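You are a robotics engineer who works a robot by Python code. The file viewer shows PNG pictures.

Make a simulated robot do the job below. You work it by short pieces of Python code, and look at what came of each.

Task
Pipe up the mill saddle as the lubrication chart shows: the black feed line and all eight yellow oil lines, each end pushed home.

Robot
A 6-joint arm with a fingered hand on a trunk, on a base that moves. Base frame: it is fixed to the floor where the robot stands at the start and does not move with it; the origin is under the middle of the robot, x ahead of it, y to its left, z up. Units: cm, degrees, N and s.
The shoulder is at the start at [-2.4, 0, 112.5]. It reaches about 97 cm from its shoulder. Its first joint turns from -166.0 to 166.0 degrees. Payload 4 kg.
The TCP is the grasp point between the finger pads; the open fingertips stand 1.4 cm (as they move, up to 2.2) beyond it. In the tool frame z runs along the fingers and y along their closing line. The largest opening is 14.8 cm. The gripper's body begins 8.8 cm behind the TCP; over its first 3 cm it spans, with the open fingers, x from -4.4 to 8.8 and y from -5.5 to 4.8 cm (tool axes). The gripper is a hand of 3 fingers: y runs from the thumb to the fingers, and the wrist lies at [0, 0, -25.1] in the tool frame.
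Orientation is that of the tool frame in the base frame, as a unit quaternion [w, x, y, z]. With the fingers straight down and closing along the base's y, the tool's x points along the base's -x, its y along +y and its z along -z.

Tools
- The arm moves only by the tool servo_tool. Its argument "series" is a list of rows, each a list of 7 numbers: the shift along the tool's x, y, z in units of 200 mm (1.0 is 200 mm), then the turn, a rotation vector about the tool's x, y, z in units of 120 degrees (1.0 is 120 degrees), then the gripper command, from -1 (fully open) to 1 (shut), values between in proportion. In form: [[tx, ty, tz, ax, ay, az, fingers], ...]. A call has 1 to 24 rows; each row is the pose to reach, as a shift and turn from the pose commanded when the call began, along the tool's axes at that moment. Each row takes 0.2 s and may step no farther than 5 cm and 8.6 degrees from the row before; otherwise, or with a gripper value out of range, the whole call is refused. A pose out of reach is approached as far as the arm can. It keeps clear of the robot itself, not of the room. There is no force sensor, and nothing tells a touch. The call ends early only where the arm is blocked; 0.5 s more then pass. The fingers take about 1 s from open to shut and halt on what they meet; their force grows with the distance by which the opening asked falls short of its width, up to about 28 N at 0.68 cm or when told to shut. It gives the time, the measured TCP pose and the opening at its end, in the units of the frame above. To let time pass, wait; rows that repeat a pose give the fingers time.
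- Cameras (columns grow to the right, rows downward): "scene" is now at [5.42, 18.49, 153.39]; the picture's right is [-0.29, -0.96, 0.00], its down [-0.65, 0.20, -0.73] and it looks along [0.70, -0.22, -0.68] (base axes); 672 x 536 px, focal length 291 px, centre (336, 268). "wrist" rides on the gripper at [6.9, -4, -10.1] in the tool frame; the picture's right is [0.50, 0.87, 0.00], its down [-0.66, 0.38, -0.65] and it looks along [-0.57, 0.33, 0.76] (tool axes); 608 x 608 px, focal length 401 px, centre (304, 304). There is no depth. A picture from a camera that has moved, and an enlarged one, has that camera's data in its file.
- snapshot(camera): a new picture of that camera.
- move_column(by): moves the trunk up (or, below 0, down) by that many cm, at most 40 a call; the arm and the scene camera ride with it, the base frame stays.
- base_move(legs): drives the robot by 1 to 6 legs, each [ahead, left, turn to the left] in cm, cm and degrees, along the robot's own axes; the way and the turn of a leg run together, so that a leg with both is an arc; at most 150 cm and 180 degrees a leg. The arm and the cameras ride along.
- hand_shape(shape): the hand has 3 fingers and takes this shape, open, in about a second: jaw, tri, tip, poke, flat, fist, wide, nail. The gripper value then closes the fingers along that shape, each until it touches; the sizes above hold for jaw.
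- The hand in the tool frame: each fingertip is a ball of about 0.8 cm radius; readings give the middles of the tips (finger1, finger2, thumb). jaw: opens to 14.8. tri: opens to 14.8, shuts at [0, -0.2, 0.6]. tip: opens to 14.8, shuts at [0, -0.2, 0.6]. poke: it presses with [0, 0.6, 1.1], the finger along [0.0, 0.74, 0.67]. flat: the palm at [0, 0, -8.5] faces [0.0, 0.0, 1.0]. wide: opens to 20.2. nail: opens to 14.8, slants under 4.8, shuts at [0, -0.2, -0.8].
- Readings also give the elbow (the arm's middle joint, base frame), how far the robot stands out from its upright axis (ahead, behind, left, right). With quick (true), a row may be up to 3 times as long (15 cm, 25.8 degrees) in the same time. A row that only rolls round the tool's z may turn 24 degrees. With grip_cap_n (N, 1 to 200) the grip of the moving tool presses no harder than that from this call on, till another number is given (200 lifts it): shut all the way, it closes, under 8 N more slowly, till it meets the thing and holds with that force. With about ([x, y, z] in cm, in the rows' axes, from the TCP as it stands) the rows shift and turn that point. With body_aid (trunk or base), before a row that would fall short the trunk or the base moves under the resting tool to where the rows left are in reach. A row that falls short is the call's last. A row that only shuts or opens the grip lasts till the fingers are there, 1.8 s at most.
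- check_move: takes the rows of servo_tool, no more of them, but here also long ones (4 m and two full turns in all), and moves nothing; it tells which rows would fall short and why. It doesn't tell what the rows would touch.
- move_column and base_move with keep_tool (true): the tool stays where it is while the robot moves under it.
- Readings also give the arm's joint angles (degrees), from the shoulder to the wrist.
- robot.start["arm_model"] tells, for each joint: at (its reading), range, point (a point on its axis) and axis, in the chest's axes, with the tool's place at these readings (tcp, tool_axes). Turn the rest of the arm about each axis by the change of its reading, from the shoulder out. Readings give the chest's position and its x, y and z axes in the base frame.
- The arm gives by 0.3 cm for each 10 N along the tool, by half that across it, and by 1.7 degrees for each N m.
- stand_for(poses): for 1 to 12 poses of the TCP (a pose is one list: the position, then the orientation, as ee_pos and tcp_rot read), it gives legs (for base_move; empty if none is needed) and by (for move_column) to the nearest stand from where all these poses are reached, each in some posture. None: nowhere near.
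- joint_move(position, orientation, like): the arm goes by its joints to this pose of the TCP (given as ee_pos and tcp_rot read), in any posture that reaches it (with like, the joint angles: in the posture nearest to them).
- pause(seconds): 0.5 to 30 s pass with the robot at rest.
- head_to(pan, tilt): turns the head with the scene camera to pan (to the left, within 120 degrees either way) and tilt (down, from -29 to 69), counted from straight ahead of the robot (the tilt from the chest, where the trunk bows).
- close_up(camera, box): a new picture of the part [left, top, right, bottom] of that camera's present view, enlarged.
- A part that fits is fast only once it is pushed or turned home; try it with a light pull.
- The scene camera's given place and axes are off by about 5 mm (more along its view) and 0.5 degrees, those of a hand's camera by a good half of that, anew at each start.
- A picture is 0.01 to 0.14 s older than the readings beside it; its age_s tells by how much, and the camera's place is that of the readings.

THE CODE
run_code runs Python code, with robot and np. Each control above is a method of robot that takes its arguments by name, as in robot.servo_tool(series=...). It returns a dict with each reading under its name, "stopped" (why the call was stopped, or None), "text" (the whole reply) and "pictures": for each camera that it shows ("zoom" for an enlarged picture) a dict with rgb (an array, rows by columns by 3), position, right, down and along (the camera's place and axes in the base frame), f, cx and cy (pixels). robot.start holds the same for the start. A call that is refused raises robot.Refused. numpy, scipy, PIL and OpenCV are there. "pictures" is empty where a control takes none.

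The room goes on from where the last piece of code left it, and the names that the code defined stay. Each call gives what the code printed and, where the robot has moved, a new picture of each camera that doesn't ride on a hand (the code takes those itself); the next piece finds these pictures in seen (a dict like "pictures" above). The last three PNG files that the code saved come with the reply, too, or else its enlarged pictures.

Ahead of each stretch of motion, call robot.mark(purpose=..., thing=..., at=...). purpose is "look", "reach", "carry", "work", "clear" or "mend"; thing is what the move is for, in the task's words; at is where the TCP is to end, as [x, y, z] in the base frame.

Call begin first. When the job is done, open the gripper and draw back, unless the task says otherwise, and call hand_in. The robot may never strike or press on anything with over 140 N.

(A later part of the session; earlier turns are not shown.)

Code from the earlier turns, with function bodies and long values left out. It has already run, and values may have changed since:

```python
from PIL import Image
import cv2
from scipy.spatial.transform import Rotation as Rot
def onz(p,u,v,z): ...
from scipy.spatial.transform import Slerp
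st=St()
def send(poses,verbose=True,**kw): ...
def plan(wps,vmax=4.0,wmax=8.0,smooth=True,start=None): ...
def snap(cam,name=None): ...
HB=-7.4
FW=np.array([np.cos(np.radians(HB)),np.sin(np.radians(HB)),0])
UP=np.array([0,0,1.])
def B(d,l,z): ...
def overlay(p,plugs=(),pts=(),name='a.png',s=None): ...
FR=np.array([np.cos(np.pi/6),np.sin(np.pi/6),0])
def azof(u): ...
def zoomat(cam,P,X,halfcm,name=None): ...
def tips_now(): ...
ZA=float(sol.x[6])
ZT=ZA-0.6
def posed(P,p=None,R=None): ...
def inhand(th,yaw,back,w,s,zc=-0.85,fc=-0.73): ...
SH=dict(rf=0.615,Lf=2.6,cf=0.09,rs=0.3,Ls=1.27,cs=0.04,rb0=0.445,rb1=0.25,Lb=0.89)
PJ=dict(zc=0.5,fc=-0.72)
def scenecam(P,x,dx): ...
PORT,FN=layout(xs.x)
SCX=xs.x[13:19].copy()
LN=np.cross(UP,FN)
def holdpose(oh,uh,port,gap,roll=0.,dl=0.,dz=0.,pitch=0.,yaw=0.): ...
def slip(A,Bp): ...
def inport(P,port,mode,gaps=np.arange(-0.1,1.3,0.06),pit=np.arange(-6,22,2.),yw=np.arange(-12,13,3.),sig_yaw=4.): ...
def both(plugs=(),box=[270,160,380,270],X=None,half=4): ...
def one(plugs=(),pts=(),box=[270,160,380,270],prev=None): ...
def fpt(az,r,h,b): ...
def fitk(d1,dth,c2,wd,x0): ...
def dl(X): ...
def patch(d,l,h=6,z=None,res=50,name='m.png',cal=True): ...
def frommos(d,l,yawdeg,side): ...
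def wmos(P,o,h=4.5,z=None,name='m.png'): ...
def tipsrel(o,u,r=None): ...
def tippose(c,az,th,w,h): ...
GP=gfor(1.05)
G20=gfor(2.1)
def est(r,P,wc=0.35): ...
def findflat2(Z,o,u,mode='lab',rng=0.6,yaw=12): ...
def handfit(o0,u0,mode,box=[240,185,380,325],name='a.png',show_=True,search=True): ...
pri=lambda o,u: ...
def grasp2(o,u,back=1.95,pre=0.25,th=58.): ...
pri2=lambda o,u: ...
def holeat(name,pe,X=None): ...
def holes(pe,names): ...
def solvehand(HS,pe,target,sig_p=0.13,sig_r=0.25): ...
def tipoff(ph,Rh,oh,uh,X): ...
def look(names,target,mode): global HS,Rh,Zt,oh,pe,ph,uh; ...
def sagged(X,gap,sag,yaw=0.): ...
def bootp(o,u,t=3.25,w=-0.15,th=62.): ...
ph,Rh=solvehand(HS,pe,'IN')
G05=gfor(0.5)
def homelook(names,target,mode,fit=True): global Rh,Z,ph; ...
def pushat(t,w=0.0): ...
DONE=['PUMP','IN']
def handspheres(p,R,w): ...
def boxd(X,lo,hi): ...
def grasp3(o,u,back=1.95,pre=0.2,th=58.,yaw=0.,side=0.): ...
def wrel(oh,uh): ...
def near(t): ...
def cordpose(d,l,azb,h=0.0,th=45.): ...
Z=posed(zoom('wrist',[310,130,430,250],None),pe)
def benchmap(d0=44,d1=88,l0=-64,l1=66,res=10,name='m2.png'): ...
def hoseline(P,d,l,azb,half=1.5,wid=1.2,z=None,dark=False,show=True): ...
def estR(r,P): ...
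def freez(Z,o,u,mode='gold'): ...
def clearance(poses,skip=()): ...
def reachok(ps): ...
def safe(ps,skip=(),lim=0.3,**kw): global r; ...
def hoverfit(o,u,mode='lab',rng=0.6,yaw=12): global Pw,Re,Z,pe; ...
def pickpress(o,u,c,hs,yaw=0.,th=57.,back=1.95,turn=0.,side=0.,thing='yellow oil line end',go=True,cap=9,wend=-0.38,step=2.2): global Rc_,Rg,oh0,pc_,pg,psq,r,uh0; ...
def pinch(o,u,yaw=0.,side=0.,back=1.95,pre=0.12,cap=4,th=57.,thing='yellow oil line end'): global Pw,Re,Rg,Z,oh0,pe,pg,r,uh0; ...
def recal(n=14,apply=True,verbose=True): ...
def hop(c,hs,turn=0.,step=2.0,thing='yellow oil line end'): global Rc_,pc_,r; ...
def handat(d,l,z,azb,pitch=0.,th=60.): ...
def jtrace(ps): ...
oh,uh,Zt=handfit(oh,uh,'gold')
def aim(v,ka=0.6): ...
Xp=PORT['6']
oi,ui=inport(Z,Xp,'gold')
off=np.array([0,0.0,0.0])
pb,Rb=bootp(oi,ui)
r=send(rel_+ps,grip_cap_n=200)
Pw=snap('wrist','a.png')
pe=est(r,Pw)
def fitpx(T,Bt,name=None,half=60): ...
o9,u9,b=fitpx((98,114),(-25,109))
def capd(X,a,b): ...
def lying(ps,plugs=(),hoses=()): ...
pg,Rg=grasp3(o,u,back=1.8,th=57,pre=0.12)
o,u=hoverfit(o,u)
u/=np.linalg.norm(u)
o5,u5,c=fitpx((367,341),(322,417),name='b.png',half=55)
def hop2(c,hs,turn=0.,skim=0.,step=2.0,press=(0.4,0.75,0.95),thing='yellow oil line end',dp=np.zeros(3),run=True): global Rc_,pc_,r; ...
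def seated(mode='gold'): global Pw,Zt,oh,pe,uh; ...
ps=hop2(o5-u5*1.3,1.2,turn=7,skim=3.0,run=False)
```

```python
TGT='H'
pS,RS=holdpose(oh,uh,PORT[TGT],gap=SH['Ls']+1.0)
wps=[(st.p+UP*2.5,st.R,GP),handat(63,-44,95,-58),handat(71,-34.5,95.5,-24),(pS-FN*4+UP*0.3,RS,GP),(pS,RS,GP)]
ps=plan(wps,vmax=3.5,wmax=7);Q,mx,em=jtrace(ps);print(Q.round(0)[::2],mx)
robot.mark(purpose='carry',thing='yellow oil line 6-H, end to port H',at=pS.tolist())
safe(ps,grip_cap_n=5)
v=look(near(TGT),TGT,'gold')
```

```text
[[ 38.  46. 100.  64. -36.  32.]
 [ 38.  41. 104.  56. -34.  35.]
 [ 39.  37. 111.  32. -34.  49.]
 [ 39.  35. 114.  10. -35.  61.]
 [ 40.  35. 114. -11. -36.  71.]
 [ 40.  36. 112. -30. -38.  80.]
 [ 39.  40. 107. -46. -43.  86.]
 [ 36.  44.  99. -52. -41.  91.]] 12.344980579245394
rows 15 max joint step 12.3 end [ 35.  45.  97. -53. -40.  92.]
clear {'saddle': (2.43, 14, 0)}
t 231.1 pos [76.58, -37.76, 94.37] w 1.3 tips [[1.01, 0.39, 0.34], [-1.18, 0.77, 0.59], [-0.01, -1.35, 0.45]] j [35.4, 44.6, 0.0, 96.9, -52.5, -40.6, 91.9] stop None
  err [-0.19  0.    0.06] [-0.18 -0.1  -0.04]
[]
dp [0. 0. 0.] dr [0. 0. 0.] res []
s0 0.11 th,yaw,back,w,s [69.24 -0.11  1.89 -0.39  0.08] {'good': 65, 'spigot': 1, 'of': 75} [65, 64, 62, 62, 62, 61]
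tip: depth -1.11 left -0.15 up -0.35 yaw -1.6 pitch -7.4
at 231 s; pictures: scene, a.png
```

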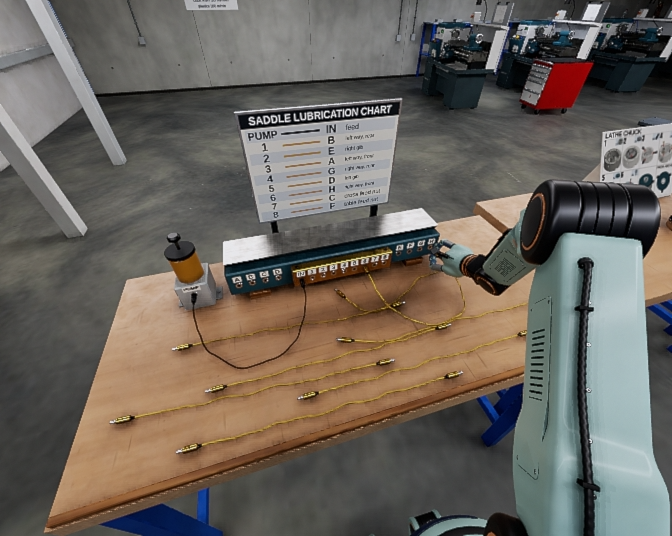

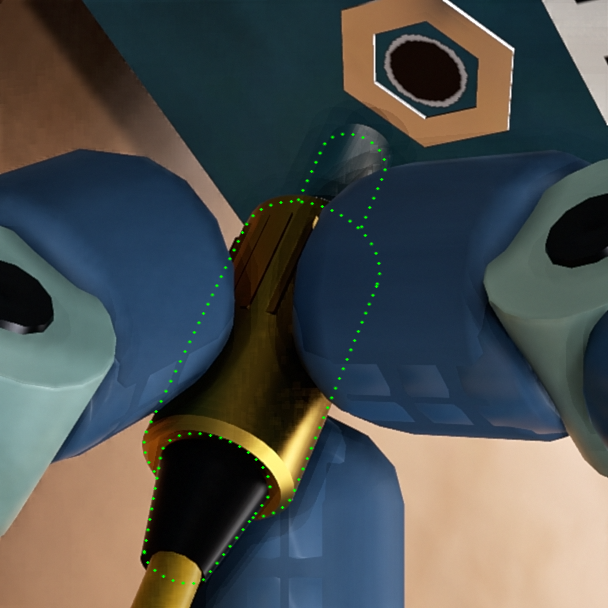

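```python
Pw=snap('wrist','a.png')
print([(h['name'],round(h['ratio'],2),h['occ']) for h in holes(pe,near('H'))])
```

```text
[('G', np.float64(1.01), np.float64(0.3459882377651754)), ('H', np.float64(1.0), np.float64(0.31919642857142855))]
at 231 s; pictures: a.png
```

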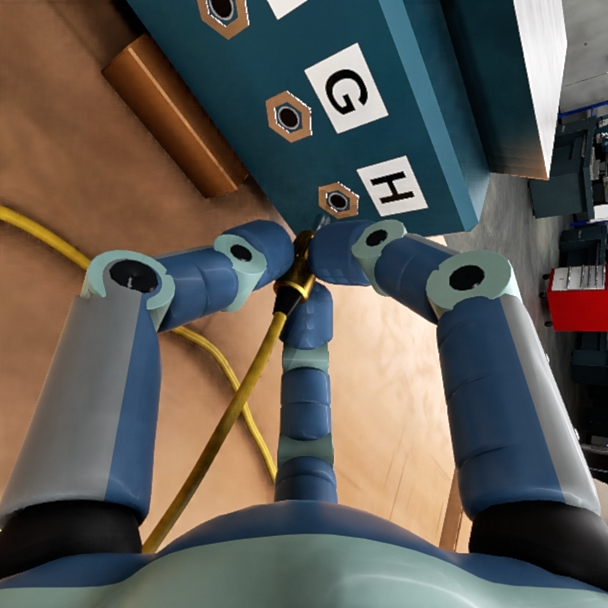

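```python
im=np.asarray(Zt['rgb']).astype(float)
for nm,(x,y) in dict(s1=(250,80),s2=(300,160),s3=(560,120),s4=(470,150),f1=(120,220),f2=(400,260),f3=(210,260),f4=(350,520),f5=(330,230),f6=(450,380),sp=(350,150)).items(): print(nm,im[y-4:y+4,x-4:x+4].mean((0,1)).round())
im=np.asarray(Pw['rgb']).astype(float)
for nm,(x,y) in dict(s1=(300,30),s2=(420,130),s3=(460,100)).items(): print(nm,im[y-4:y+4,x-4:x+4].mean((0,1)).round())
```

```text
s1 [25. 46. 54.]
s2 [21. 43. 48.]
s3 [23. 48. 58.]
s4 [18. 44. 50.]
f1 [31. 56. 83.]
f2 [24. 42. 62.]
f3 [ 40.  69. 101.]
f4 [ 55.  85. 119.]
f5 [23. 38. 57.]
f6 [31. 51. 73.]
sp [58. 72. 76.]
s1 [26. 62. 75.]
s2 [23. 61. 75.]
s3 [18. 41. 50.]
at 231 s; pictures: none, as the robot has not moved
```

```python
def fingermask(p):
    if 'fm' not in p:
        a=cv2.GaussianBlur(np.asarray(p['rgb']).astype(np.float32),(0,0),1.5)+4;m=(a[...,2]>a[...,0]*1.45)&(a[...,1]>a[...,0]*1.15)&(a[...,2]>a[...,1]*1.27)
        m=cv2.morphologyEx(m.astype(np.uint8),cv2.MORPH_OPEN,np.ones((7,7),np.uint8));p['fm']=cv2.dilate(m,np.ones((11,11),np.uint8))>0
    return p['fm']
v=look(near(TGT),TGT,'gold')
m=fingermask(Zt);im=np.clip(np.asarray(Zt['rgb']).astype(float)**0.7*5.5,0,255).astype(np.uint8);q=dict(Zt);q['rgb']=im
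Image.fromarray(np.hstack([overlay(q,[(oh,uh)],name=None),(im*(~m)[...,None]).astype(np.uint8)])).save('a.png')
```

```text
[('G', np.float64(1.01)), ('H', np.float64(1.01))]
dp [ 0.05  0.1  -0.01] dr [-0.06  0.01  0.08] res [-0.1, 0.1, 0.1, -0.1]
s0 0.11 th,yaw,back,w,s [67.27 -1.32  1.97 -0.36  0.11] {'good': 76, 'spigot': 9, 'of': 88} [76, 76, 76, 73, 66, 59]
tip: depth -0.98 left -0.00 up -0.28 yaw -0.3 pitch -5.4
at 231 s; pictures: scene, a.png
```

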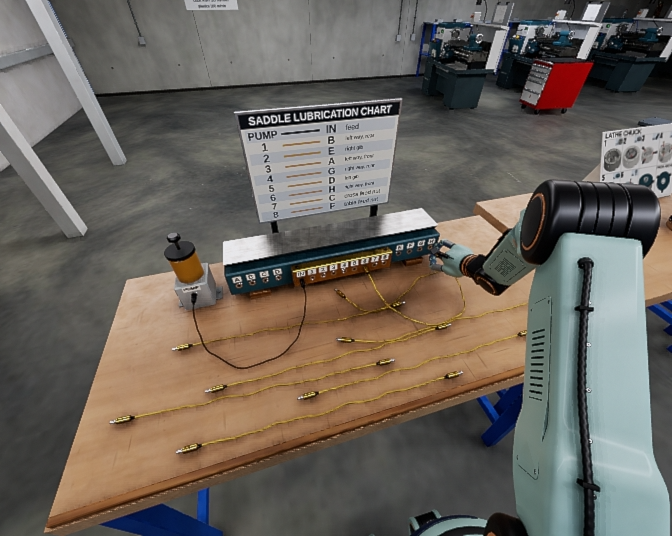

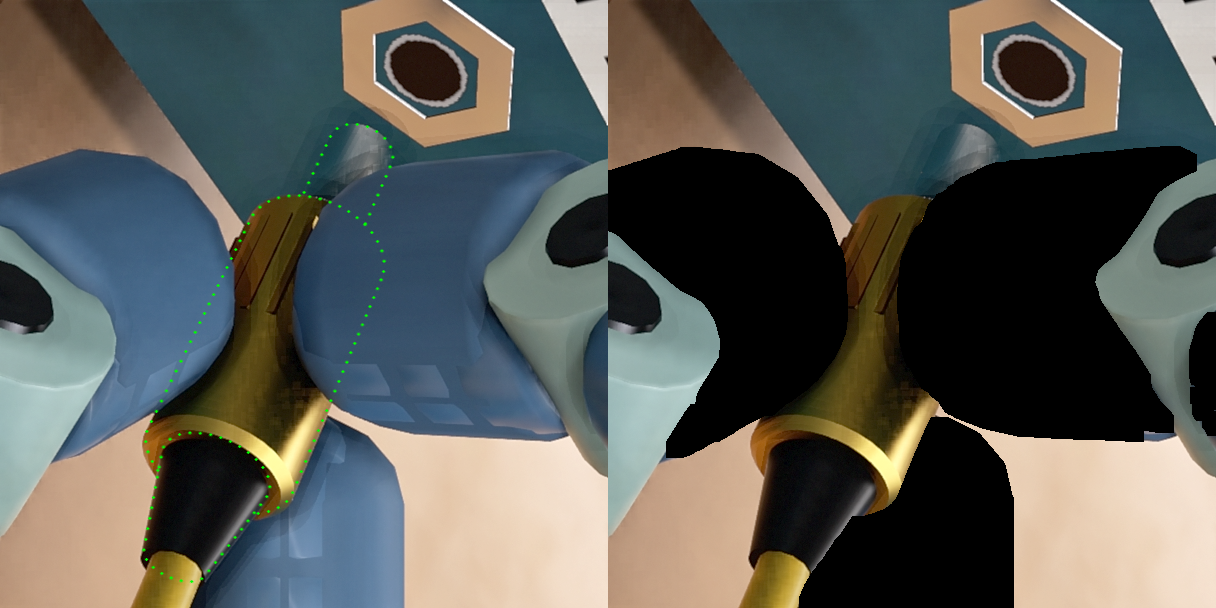

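```python
pA,RA=aim(v)
robot.mark(purpose='work',thing='yellow oil line 6-H, end into port H',at=(pA+FN*1.1).tolist())
safe([(pA-FN*0.55,RA,GP),(pA-FN*0.15,RA,GP),(pA+FN*0.3,RA,GP)],lim=-0.3)
v=look(near(TGT),TGT,'gold');print('lag',((ph-st.p)@np.c_[FN,LN,UP]).round(2))
```

```text
rows 3 max joint step 3.6 end [ 35.  46.  95. -50. -43.  90.]
clear {'saddle': (1.23, 2, 0)}
t 232.0 pos [77.98, -37.89, 94.37] w 1.41 tips [[1.01, 0.39, 0.34], [-1.27, 0.73, 0.62], [-0.01, -1.35, 0.45]] j [34.8, 46.6, 0.0, 95.2, -49.2, -43.1, 89.5] stop None
  err [-0.02  0.03 -0.03] [-0.25  0.01 -0.29]
[('F', np.float64(1.0)), ('G', np.float64(1.0))]
dp [-0.01  0.13 -0.02] dr [-0.01  0.    0.03] res [-0.0, -0.0, 0.0, -0.0]
s0 0.04 th,yaw,back,w,s [68.35  1.64  1.82 -0.47  0.03] {'good': 85, 'spigot': 21, 'of': 98} [85, 70, 67, 67, 63, 63]
tip: depth 0.18 left -0.04 up -0.06 yaw -3.1 pitch -3.3
lag [ 0.02  0.11 -0.04]
at 232 s; pictures: scene, a.png
```

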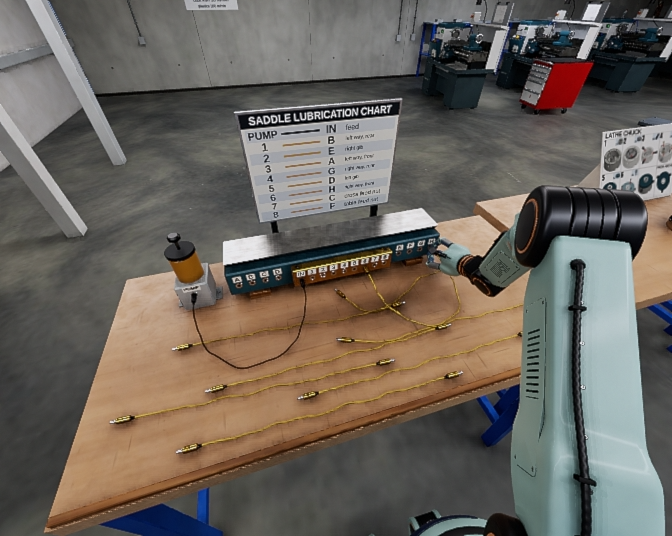

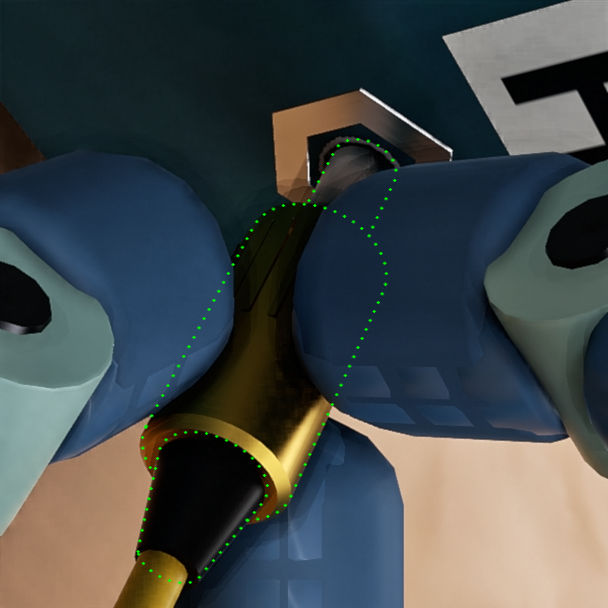

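```python
safe([(pA+FN*0.7,RA,GP),(pA+FN*1.1,RA,GP)],lim=-0.3,grip_cap_n=10)
v=look(near(TGT),TGT,'gold');print('lag',((ph-st.p)@np.c_[FN,LN,UP]).round(2))
```

```text
rows 2 max joint step 0.9 end [ 35.  47.  94. -50. -42.  91.]
clear {'saddle': (0.43, 1, 0), 'table': (2.43, 1, 0)}
t 232.9 pos [78.64, -37.9, 94.55] w 1.25 tips [[0.66, 0.31, 0.21], [-1.03, 0.79, 0.55], [-0.02, -1.15, 0.46]] j [34.4, 46.9, 0.0, 93.8, -49.4, -42.3, 90.4] stop None
  err [-0.15  0.13  0.15] [-0.25  0.01 -0.29]
[('F', np.float64(1.0)), ('G', np.float64(1.0))]
dp [0.06 0.13 0.  ] dr [ 0.04 -0.01 -0.02] res [0.1, -0.0, -0.1, -0.0]
s0 0.08 th,yaw,back,w,s [67.03  2.13  1.37 -0.2   0.07] {'good': 58, 'spigot': 4, 'of': 69} [58, 56, 55, 53, 46, 16]
tip: depth 0.48 left -0.07 up -0.09 yaw -3.7 pitch -1.9
lag [-0.    0.12  0.11]
at 233 s; pictures: scene, a.png
```

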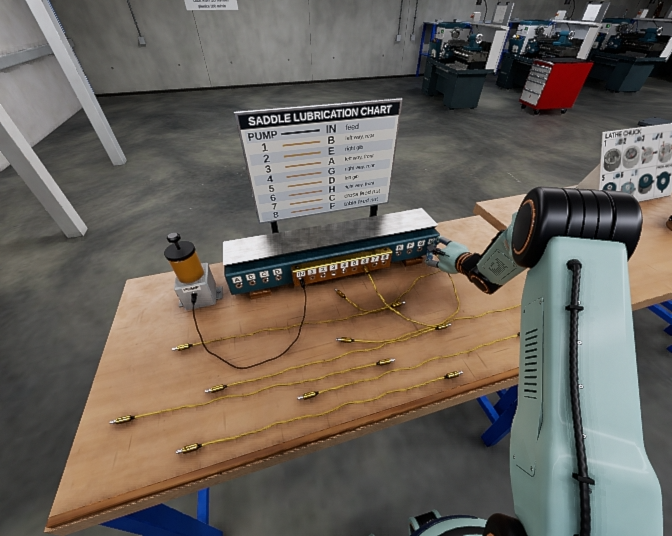

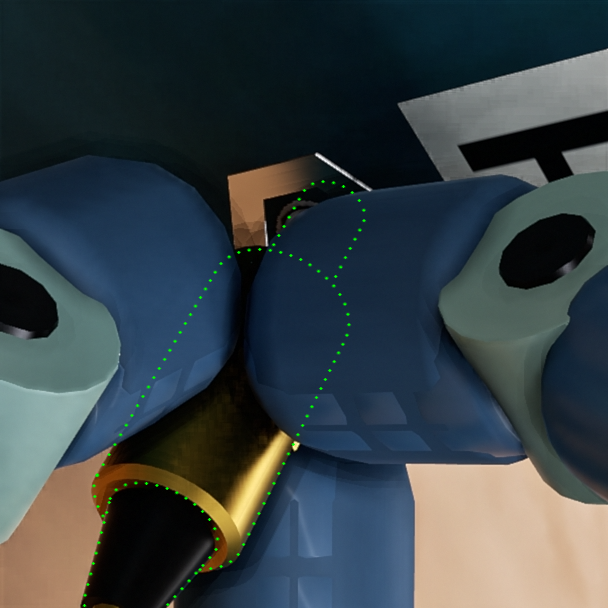

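```python
def toboot(gap,sag=4,back=0.15):
    global Xp,oi,ui,pb,Rb,off
    Xp=PORT[TGT];lag=(ph-st.p)@np.c_[FN,LN,UP];off=LN*np.clip(lag[1],-0.12,0.12)*0.8
    oi,ui=sagged(Xp,gap,sag);pb,Rb=bootp(oi,ui);p0,R0=st.p.copy(),st.R
    robot.mark(purpose='reach',thing='boot of the yellow oil line end in port '+TGT,at=pb.tolist())
    mid=Slerp([0,1],Rot.concatenate([R0,Rb]))(0.5)
    safe([(p0-FN*back,R0,G20),(pb*0.5+p0*0.5+UP*0.1,mid,G20),(pb,Rb,G20)],grip_cap_n=200,lim=-0.5)
    homelook(near(TGT),TGT,'gold');oi,ui=inport(Z,Xp,'gold')
    im=np.clip(np.asarray(Z['rgb']).astype(float)**0.7*5.5,0,255).astype(np.uint8);q=dict(Z);q['rgb']=im
    Image.fromarray(np.hstack([im,overlay(q,[(oi,ui)],name=None)])).save('a.png')
toboot(0.79)
```

```text
rows 3 max joint step 3.0 end [ 36.  45.  95. -56. -41.  94.]
clear {'saddle': (0.36, 0, 0), 'table': (2.36, 0, 0)}
t 234.0 pos [76.86, -38.12, 94.21] w 2.05 tips [[1.25, 0.74, 0.45], [-1.56, 1.0, 0.63], [0.06, -1.93, 0.48]] j [36.0, 45.5, 0.0, 95.5, -55.5, -41.5, 93.5] stop None
  err [ 0.05 -0.2   0.09] [-0.15 -0.04 -0.1 ]
dp [ 0.05  0.21 -0.01] dr [0.   0.   0.05] res [-0.0, -0.1]
['G'] lag [0.07 0.08 0.05] tips [[-3.12, 0.05, 1.4], [-4.02, -1.58, -0.7], [-4.21, 1.52, -0.7]]
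gap 0.77 sag 3.0 yaw -1.9 {'n': 173, 'good': 82, 'rms': 0.006807019279324293} 0.29
at 234 s; pictures: scene, a.png
```

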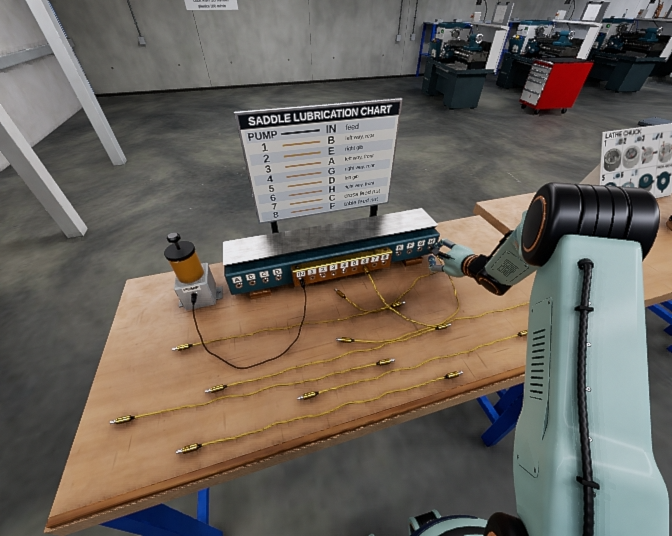

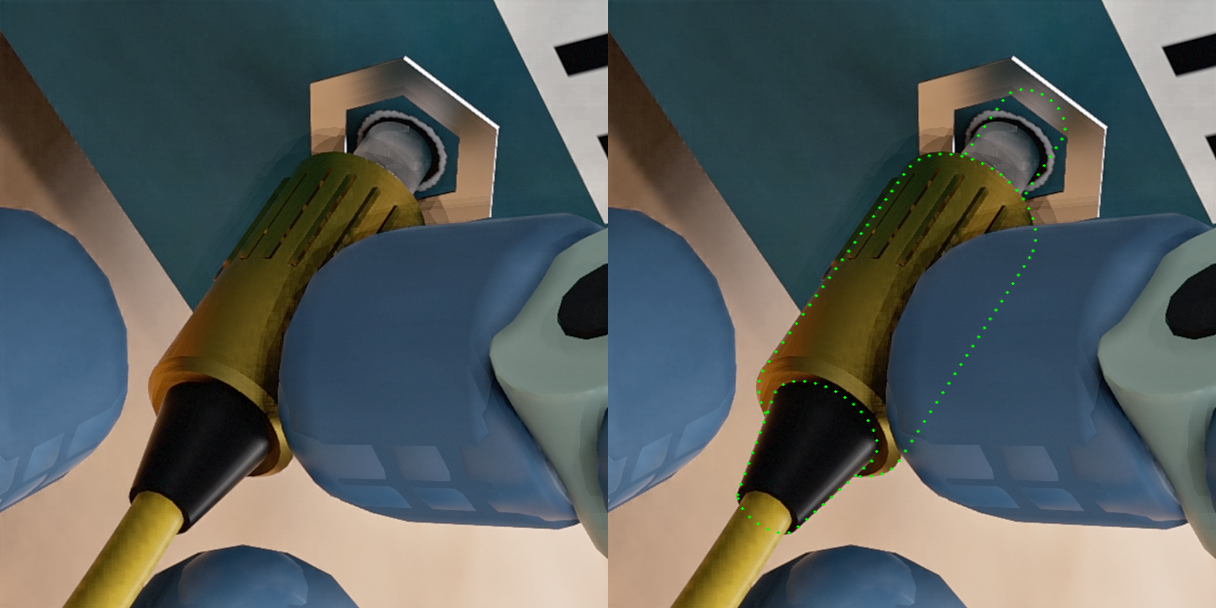

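```python
def bright(Z,plugs,name='a.png'):
    im=np.clip(np.asarray(Z['rgb']).astype(float)**0.7*5.5,0,255).astype(np.uint8);q=dict(Z);q['rgb']=im
    Image.fromarray(np.hstack([im,overlay(q,plugs,name=None)])).save(name)
def pushhome(last=2.53):
    global pb,Rb
    pb,Rb=bootp(oi,ui);g=(Xp-oi)@ui
    robot.mark(purpose='work',thing='yellow oil line end in port '+TGT+' (push home)',at=pushat(last).tolist())
    rows=[(pb,Rb,G05),(pb,Rb,G05)]+([(pushat(3.9,-0.12),Rb,G05)] if g>0.75 else [])+[(pushat(t,w),Rb,G05) for t,w in [(3.55,-0.1),(3.2,-0.07),(2.85,-0.05),(last,-0.05)]]
    if np.linalg.norm(pb-st.p)>0.2: rows=[(pb,Rb,G20)]+rows
    safe(rows,grip_cap_n=6,lim=-0.5);homelook(near(TGT),TGT,'gold');bright(Z,[(Xp,FN)])
pushhome()
```

```text
rows 7 max joint step 0.7 end [ 35.  46.  93. -57. -40.  96.]
clear {'saddle': (1.0, 6, 0), 'table': (3.0, 6, 0)}
t 235.7 pos [77.8, -38.25, 94.48] w 0.85 tips [[0.7, 0.39, 0.38], [-0.92, 0.38, 0.48], [0.04, -1.02, 0.52]] j [35.4, 45.8, 0.0, 93.4, -56.8, -39.8, 95.9] stop None
  err [-0.49 -0.14 -0.02] [ 0.1   0.13 -0.12]
dp [0.09 0.21 0.03] dr [ 0.01 -0.01  0.02] res [-0.0, -0.1]
['G'] lag [-0.45  0.03  0.09] tips [[-2.52, -0.07, 1.24], [-3.14, -0.75, 0.04], [-3.03, 0.78, 0.04]]
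at 236 s; pictures: scene, a.png
```

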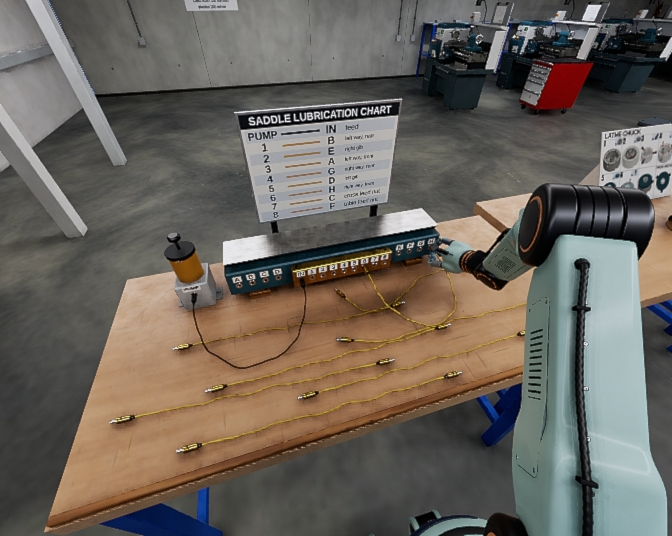

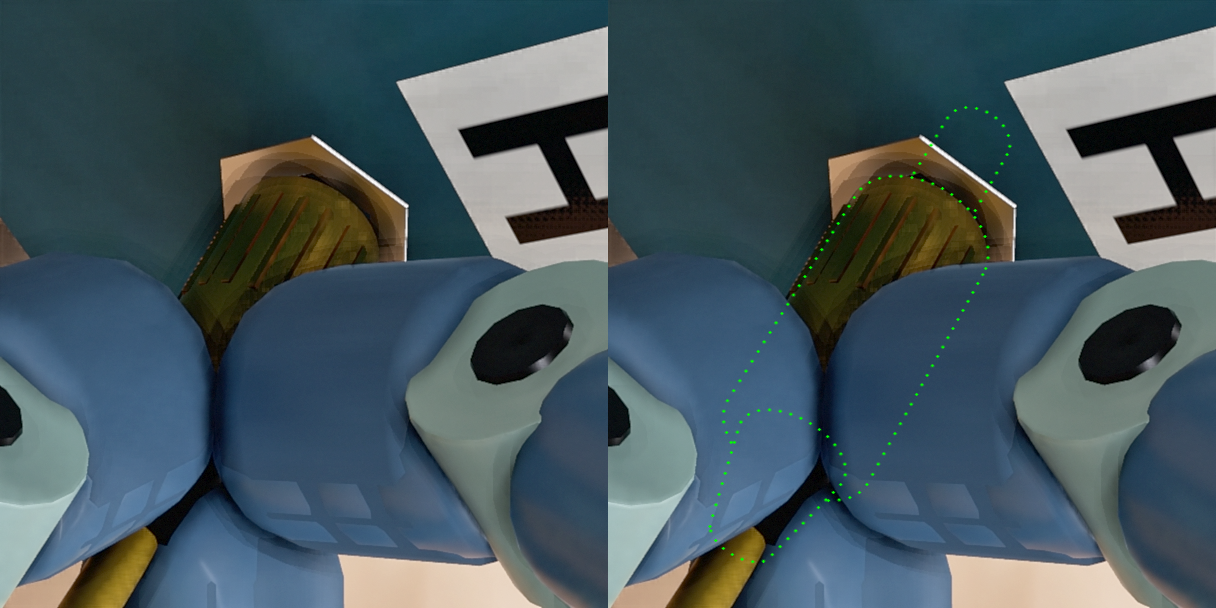

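```python
def pull():
    robot.mark(purpose='work',thing='yellow oil line end in port '+TGT+' (light pull)',at=pushat(3.65).tolist())
    safe([(pushat(t),Rb,G05) for t in (3.05,3.4,3.65)],lim=-0.5)
    homelook(near(TGT),TGT,'gold');bright(Z,[(Xp,FN)])
pull();benchmap()
```

```text
rows 3 max joint step 0.7 end [ 36.  46.  94. -56. -41.  95.]
clear {'saddle': (1.52, 0, 0)}
t 236.7 pos [77.36, -38.06, 94.52] w 0.63 tips [[0.7, 0.39, 0.38], [-0.78, 0.42, 0.44], [-0.06, -0.86, 0.48]] j [35.7, 45.4, 0.0, 94.6, -56.1, -40.8, 94.6] stop None
  err [ 0.18 -0.09 -0.03] [-0.13 -0.14 -0.08]
dp [0.1  0.22 0.04] dr [ 0.02 -0.02  0.03] res [-0.0, -0.1]
['G'] lag [0.29 0.13 0.06] tips [[-2.88, -0.0, 1.31], [-3.4, -0.67, 0.11], [-3.39, 0.84, 0.11]]
at 237 s; pictures: scene, a.png, m2.png
```

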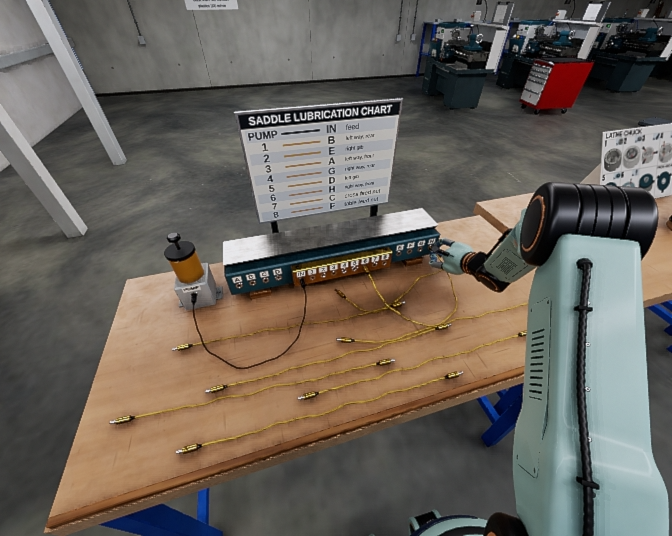

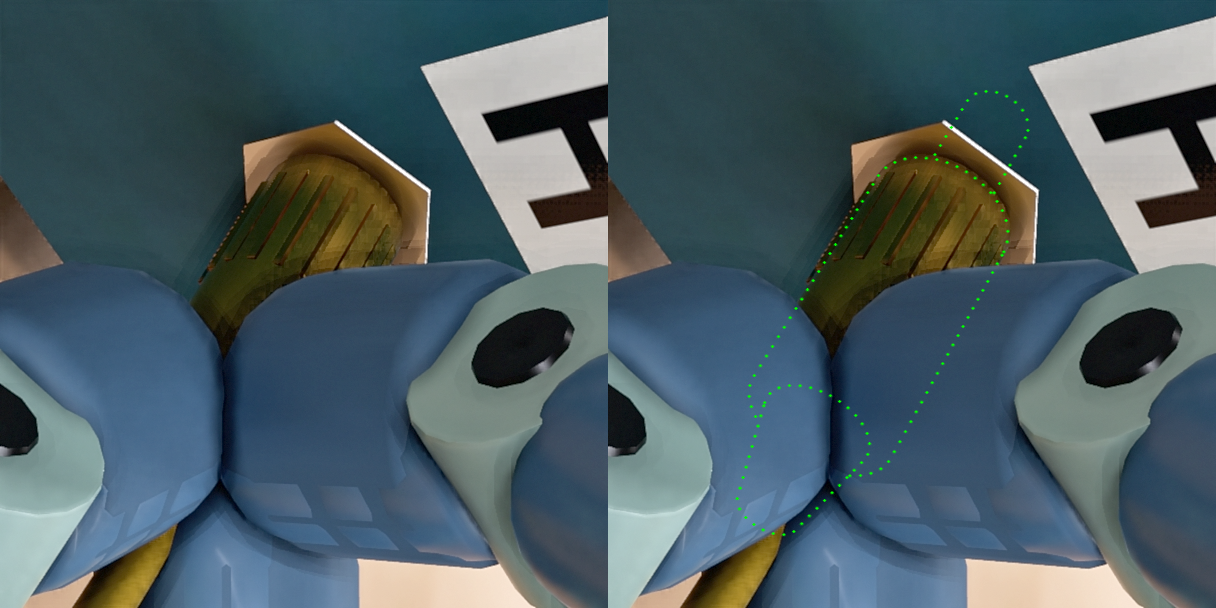

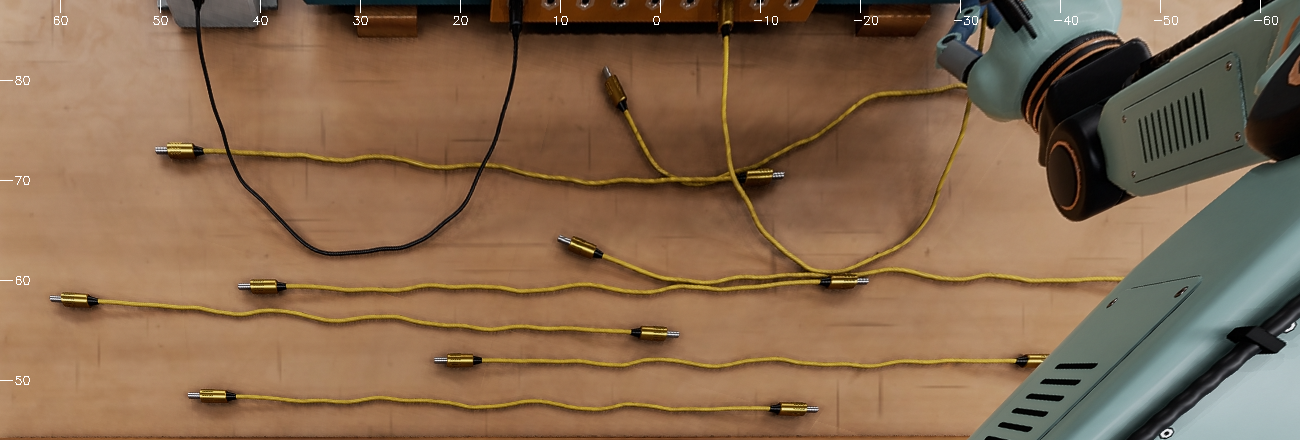

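```python
def scenefit(d,l,azb,name='a.png',rng=0.6,yaw=12):
    Ps=snap('scene');o=B(d,l,ZA);u=Rot.from_euler('z',azb,degrees=True).apply(FW)
    Zs=scenecam(zoomat('scene',Ps,o-u*1.2,9,None),SCX,0);o,u=findflat2(Zs,o,u,'lab',rng,yaw);print(dl(o).round(2),'az bench',round(azof(u)-HB,1))
    im=overlay(Zs,[(o,u)],name=name);return o,u,Zs
o,u,Zs=scenefit(79.9,5.15,22)
c8=hoseline(Zs,70,7,90,half=3,wid=1.2)
patch(72,0,h=11,res=35)
```

```text
good [101, 101, 77, 64, 51, 37, 32, 25, 24] score 0.494
[79.79  5.1  88.64] az bench 25.8
hose: n 61 range [-3.  3.] off 0.06 slope -2.9 width 0.51 rms 0.136
  at [69.94  7.   88.27] az 79.7
at 237 s; pictures: a.png, m.png
```

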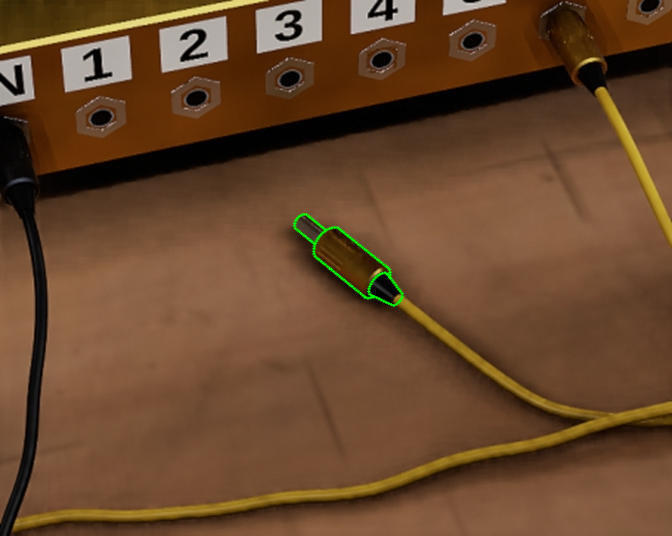

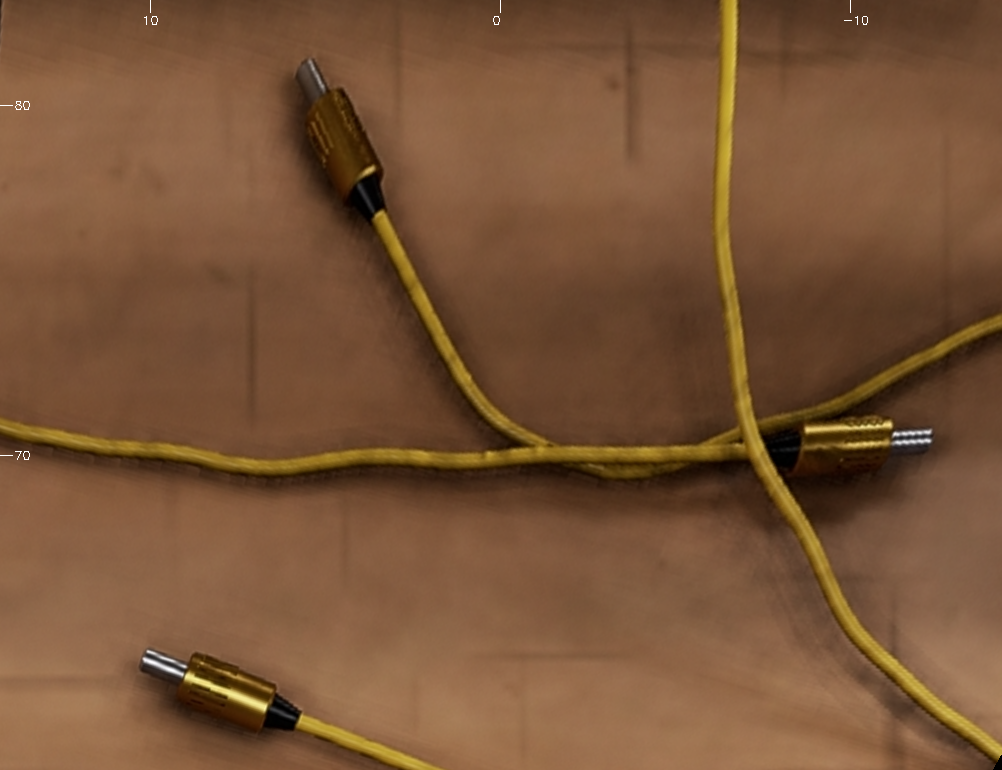

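```python
def release():
    p0=st.p.copy();robot.mark(purpose='clear',thing='yellow oil line end in port '+TGT,at=(p0+UP*2.6-FN*1.4).tolist())
    return [(p0,Rb,G20),(p0+UP*1.0-FN*0.4,Rb,G20),(p0+UP*2.6-FN*1.4,Rb,G20)]
def goto_hover(o,u,via,thing,rel_=None,back=1.8,h=1.2,run=True,vmax=4.5):
    global pg,Rg,r
    pg,Rg=grasp3(o,u,back=back,th=57,pre=0.12)
    wps=[(w[0],w[1],G20) for w in via]+[(pg+UP*4.5-u*0.6,Rg,G20),(pg+UP*h,Rg,G20)]
    ps=plan(wps,start=rel_[-1] if rel_ else None,vmax=vmax);al=(rel_ or [])+ps
    Q,mx,em=jtrace(al);print(Q.round(0)[::3].tolist(),round(mx,1));ok=reachok(al);c=clearance(al[2:] if rel_ else al)
    if not run: return al
    assert ok and c>0.2
    if rel_: send(rel_[:0]+[],verbose=False) if False else None
    robot.mark(purpose='reach',thing=thing,at=pg.tolist());r=send(al,grip_cap_n=200)
os_,us_=o.copy(),u.copy();c8=hoseline(Zs,70,9,82,half=2,wid=1.0)
DONE.append('H')
al=goto_hover(o,u,[handat(76,-22,100.5,0),handat(74,-6,100,15)],'yellow oil line 4-G, first end',release(),run=False)
lying(al,hoses=[[(70,-6),(70,-1),(69.8,6),(70.8,14)]])
```

```text
hose: n 41 range [-2.  2.] off -0.08 slope -0.8 width 0.49 rms 0.037
  at [70.08  8.99 88.27] az 73.8
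[[36.0, 45.0, 95.0, -56.0, -41.0, 95.0], [37.0, 41.0, 98.0, -58.0, -41.0, 96.0], [33.0, 28.0, 114.0, -55.0, -40.0, 93.0], [24.0, 24.0, 123.0, -53.0, -44.0, 86.0], [13.0, 33.0, 117.0, -52.0, -42.0, 82.0]] 7.2
rows 14 max joint step 7.2 end [ 11.  39. 115. -48. -44.  78.]
clear {'plugH': (2.19, 0, 24), 'manifold': (2.27, 11, 0)}
lying {'hose0': (2.4, 13, 31)}
at 237 s; pictures: none, as the robot has not moved
```

```python
goto_hover(o,u,[handat(76,-22,100.5,0),handat(74,-6,100,15)],'yellow oil line 4-G, first end',release());o,u=hoverfit(o,u)
print('scene->hand offset',dl(o)-dl(os_))
```

```text
[[36.0, 45.0, 95.0, -56.0, -41.0, 95.0], [37.0, 41.0, 98.0, -58.0, -41.0, 96.0], [33.0, 28.0, 114.0, -55.0, -40.0, 93.0], [24.0, 24.0, 123.0, -53.0, -44.0, 86.0], [13.0, 33.0, 117.0, -52.0, -42.0, 82.0]] 7.2
rows 14 max joint step 7.2 end [ 11.  39. 115. -48. -44.  78.]
clear {'plugH': (2.19, 0, 24), 'manifold': (2.27, 11, 0)}
t 240.5 pos [78.02, -5.75, 90.92] w 2.15 tips [[1.59, 0.89, 0.58], [-1.57, 0.88, 0.55], [-0.03, -2.0, 0.57]] j [11.2, 38.5, 0.0, 114.8, -47.5, -43.6, 77.9] stop None
  err [0.01 0.06 0.09] [-0.02 -0.23 -0.45]
est-cmd [ 0.01 -0.03  0.06]
good [91, 82, 71, 49, 37, 34, 33, 31, 24] score 0.389
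[79.82  5.15 88.64] 18.9 moved [[ 0.05  0.04 -0.  ]]
free z [79.83  5.12 88.59] pitch -1.4 111
scene->hand offset [ 0.04  0.02 -0.05]
at 240 s; pictures: scene, a.png
```

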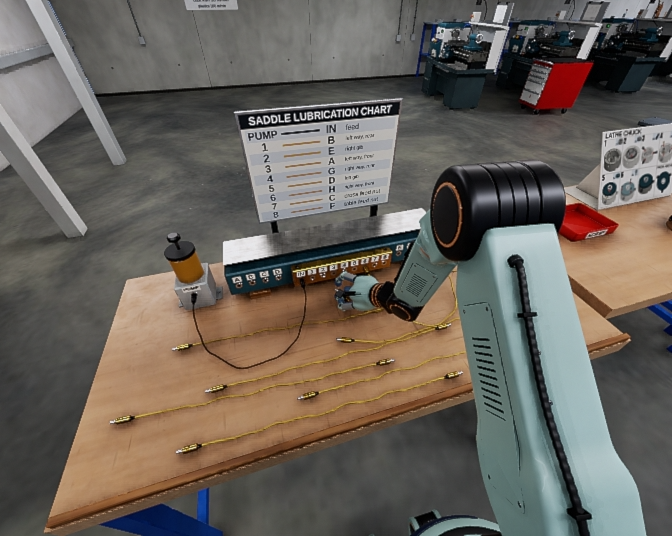

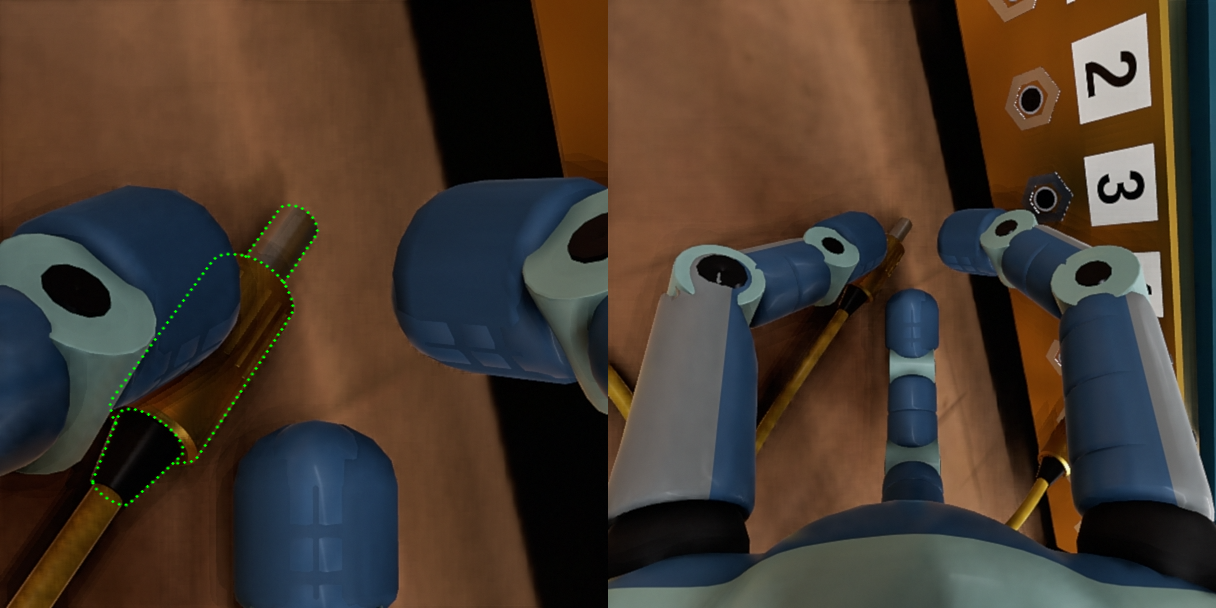

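```python
u[2]=0;u/=np.linalg.norm(u);o[2]=ZA
pinch(o,u,back=1.8,thing='yellow oil line 4-G, first end')
turn=azof(c8[1])-25-azof(u);print('turn',turn)
un=Rot.from_euler('z',turn,degrees=True).apply(u);cr=c8[0]+un*0.15
H8=[(70,-6),(70,-1),(70,3),(69.8,6),(70.08,9),(70.8,14)]
ps=hop2(cr,0.46,turn=turn,skim=2.0,step=2.5,run=False)
for k in range(len(ps)): lying(ps[k:k+1],hoses=[H8])
clearance(ps);reachok(ps)
```

```text
rows 5 max joint step 1.3 end [ 11.  40. 114. -47. -44.  77.]
clear {'manifold': (2.4, 0, 0)}
t 242.2 pos [78.13, -5.82, 89.72] w 1.39 tips [[0.84, 0.34, 0.37], [-1.05, 0.94, 0.52], [0.06, -1.39, 0.5]] j [11.2, 40.2, 0.0, 114.3, -46.6, -44.4, 76.7] stop None
  err [ 0.09 -0.05  0.13] [ 0.01 -0.18 -0.01]
lag [ 0.1  -0.12  0.15] tips [[-1.01, -0.1, 1.6], [-1.67, -1.46, 0.4], [-1.71, 0.97, 0.3]] half 1.22 R1 0.87 swivel 0.25
turn 30.675955032521678
[[2.0, 0.25], [2.3, 0.75], [3.81, 0.91], [6.33, 0.91], [8.48, 0.91], [9.32, 0.91], [9.32, 0.51], [9.32, 0.16], [9.32, -0.04]]
lying {'hose0': (0.72, 0, 31)}
lying {'hose0': (1.12, 0, 31)}
lying {'hose0': (1.03, 0, 30)}
lying {'hose0': (0.62, 0, 26)}
lying {'hose0': (0.34, 0, 24)}
lying {'hose0': (0.6, 0, 24)}
lying {'hose0': (0.28, 0, 24)}
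lying {'hose0': (0.05, 0, 24)}
lying {'hose0': (-0.05, 0, 24)}
clear {}
rows 9 max joint step 9.8 end [ 16.  41. 114. -83. -55.  82.]
at 242 s; pictures: scene, a.png
```

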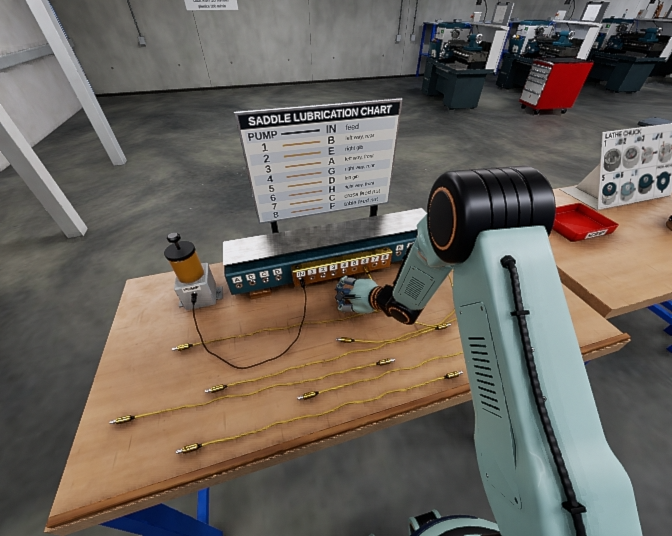

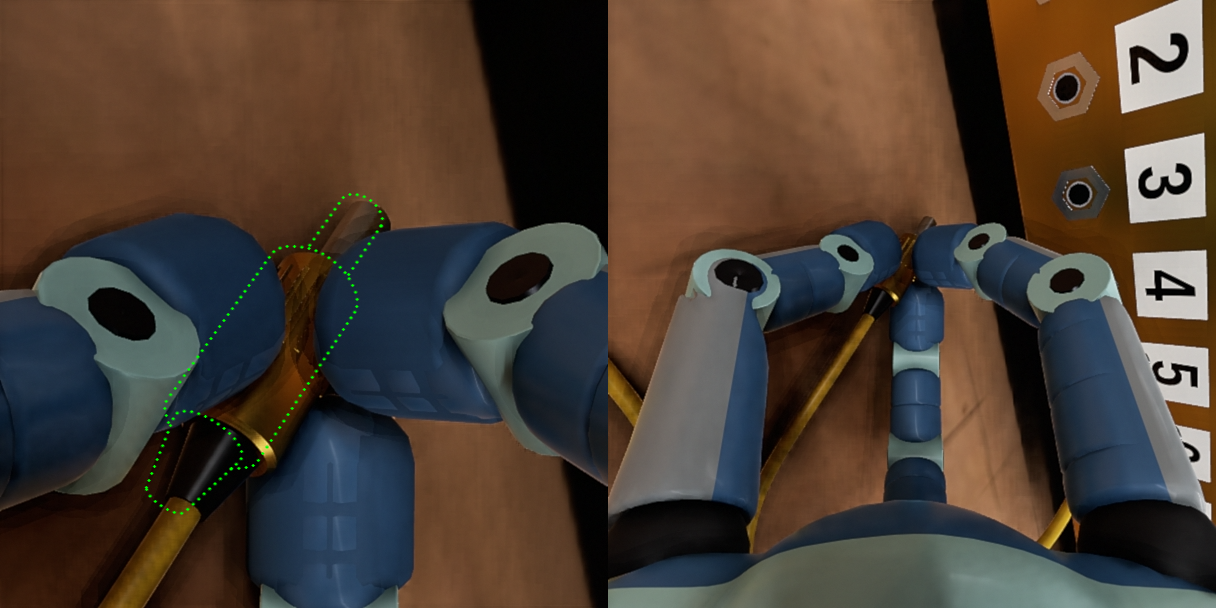

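```python
hop2(cr,0.46,turn=turn,skim=2.0,step=2.5,thing='yellow oil line 4-G, first end');seated()
```

```text
[[2.0, 0.25], [2.3, 0.75], [3.81, 0.91], [6.33, 0.91], [8.48, 0.91], [9.32, 0.91], [9.32, 0.51], [9.32, 0.16], [9.32, -0.04]]
rows 9 max joint step 9.8 end [ 16.  41. 114. -83. -55.  82.]
clear {}
t 244.5 pos [70.6, -0.06, 89.89] w 1.38 tips [[0.81, 0.48, 0.43], [-1.19, 0.82, 0.64], [0.02, -1.23, 0.44]] j [15.9, 40.4, 0.0, 113.8, -83.9, -55.1, 82.7] stop None
  err [-0.12 -0.03  0.35] [0.21 0.17 0.01]
lag [-0.03 -0.11  0.3 ]
s0 0.18 th,yaw,back,w,s [66.6   7.91  1.69  0.11  0.19] {'good': 52, 'spigot': 8, 'of': 60} [52, 52, 46, 43, 39, 23]
tips rel plug [[-1.11, 0.16, 1.68], [-1.33, -1.17, 0.1], [-1.8, 1.2, 0.32]]
at 244 s; pictures: scene, a.png
```

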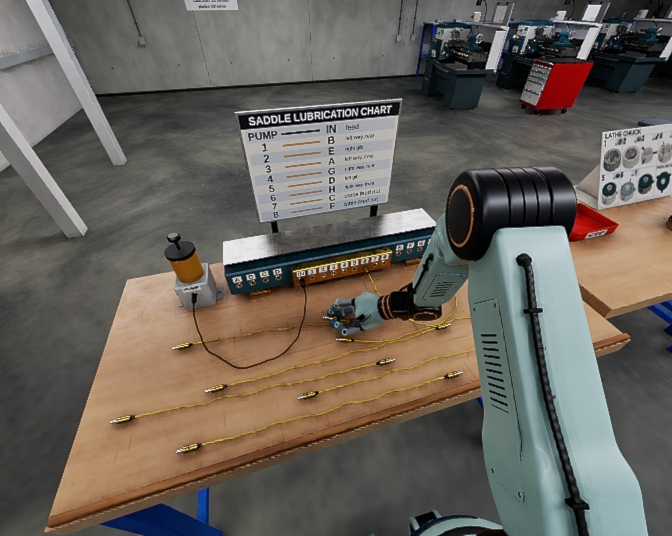

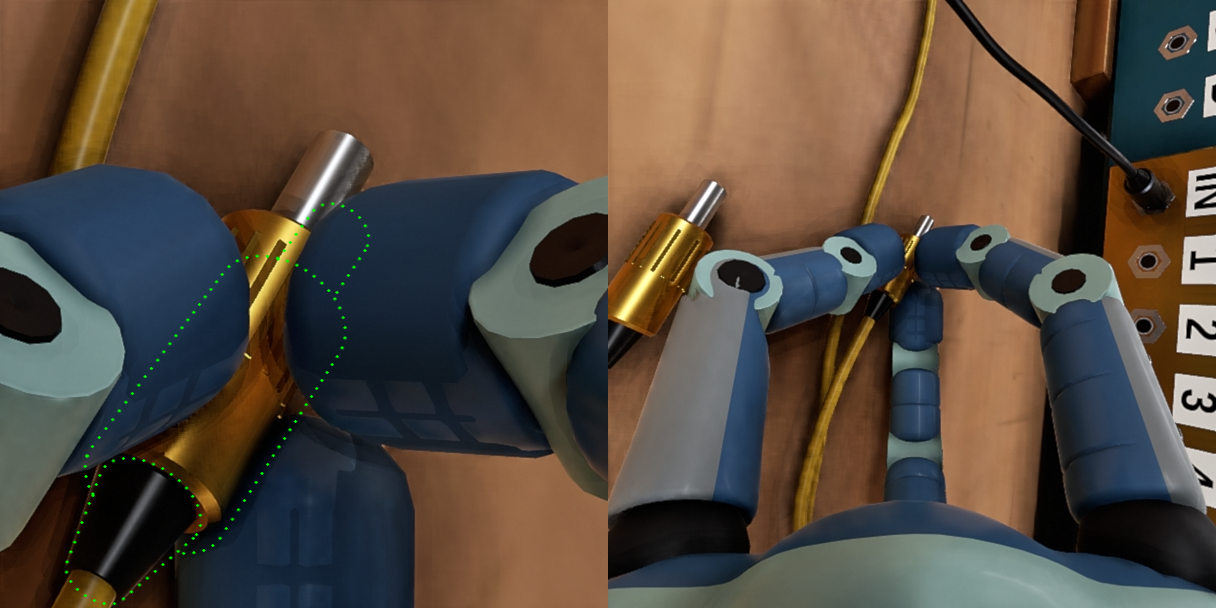

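```python
Re=estR(r,Pw);Pp=posed(Pw,pe,Re)
for px in [(322,10),(305,100),(278,170),(262,210),(229,325),(222,360),(218,395)]: print(px,dl(onz(Pp,*px,ZT+0.23)).round(2))
print('own hose',[dl(onz(Pp,*px,ZT+0.5)).round(2) for px in [(258,325),(230,380),(207,440),(195,510)]])
o1,u1=inhand(57,0,1.9,0.2,0,**PJ);oh,uh,Zt=handfit(o1,u1,'gold',name='a.png');wrel(oh,uh)
print(dl(pe+Re.apply(oh)),azof(Re.apply(uh))-HB,np.degrees(Re.apply(uh)[2]));print([dl(x).round(2) for x in pe+Re.apply(tips_now())])
patch(70,4,h=11,res=35)
```

```text
(322, 10) [71.09 19.93 88.27]
(305, 100) [70.73 16.03 88.27]
(278, 170) [69.79 12.92 88.27]
(262, 210) [69.27 11.29 88.27]
(229, 325) [68.47  7.19 88.27]
(222, 360) [68.36  6.04 88.27]
(218, 395) [68.37  4.91 88.27]
own hose [array([69.47,  7.29, 88.54]), array([68.57,  5.44, 88.54]), array([67.97,  3.6 , 88.54]), array([67.84,  1.52, 88.54])]
s0 0.18 th,yaw,back,w,s [58.2  -3.34  1.94  0.32  0.2 ] {'good': 89, 'spigot': 30, 'of': 99} [89, 88, 86, 74, 60, 36]
tips rel plug [[-1.14, 0.21, 1.77], [-1.85, -1.18, 0.4], [-1.84, 1.24, 0.41]]
[71.29 10.55 88.6 ] 59.519160952152674 -1.126090815828826
[array([70.62,  9.66, 90.4 ]), array([71.39,  8.35, 88.99]), array([69.31,  9.6 , 89.1 ])]
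at 244 s; pictures: scene, a.png, m.png
```

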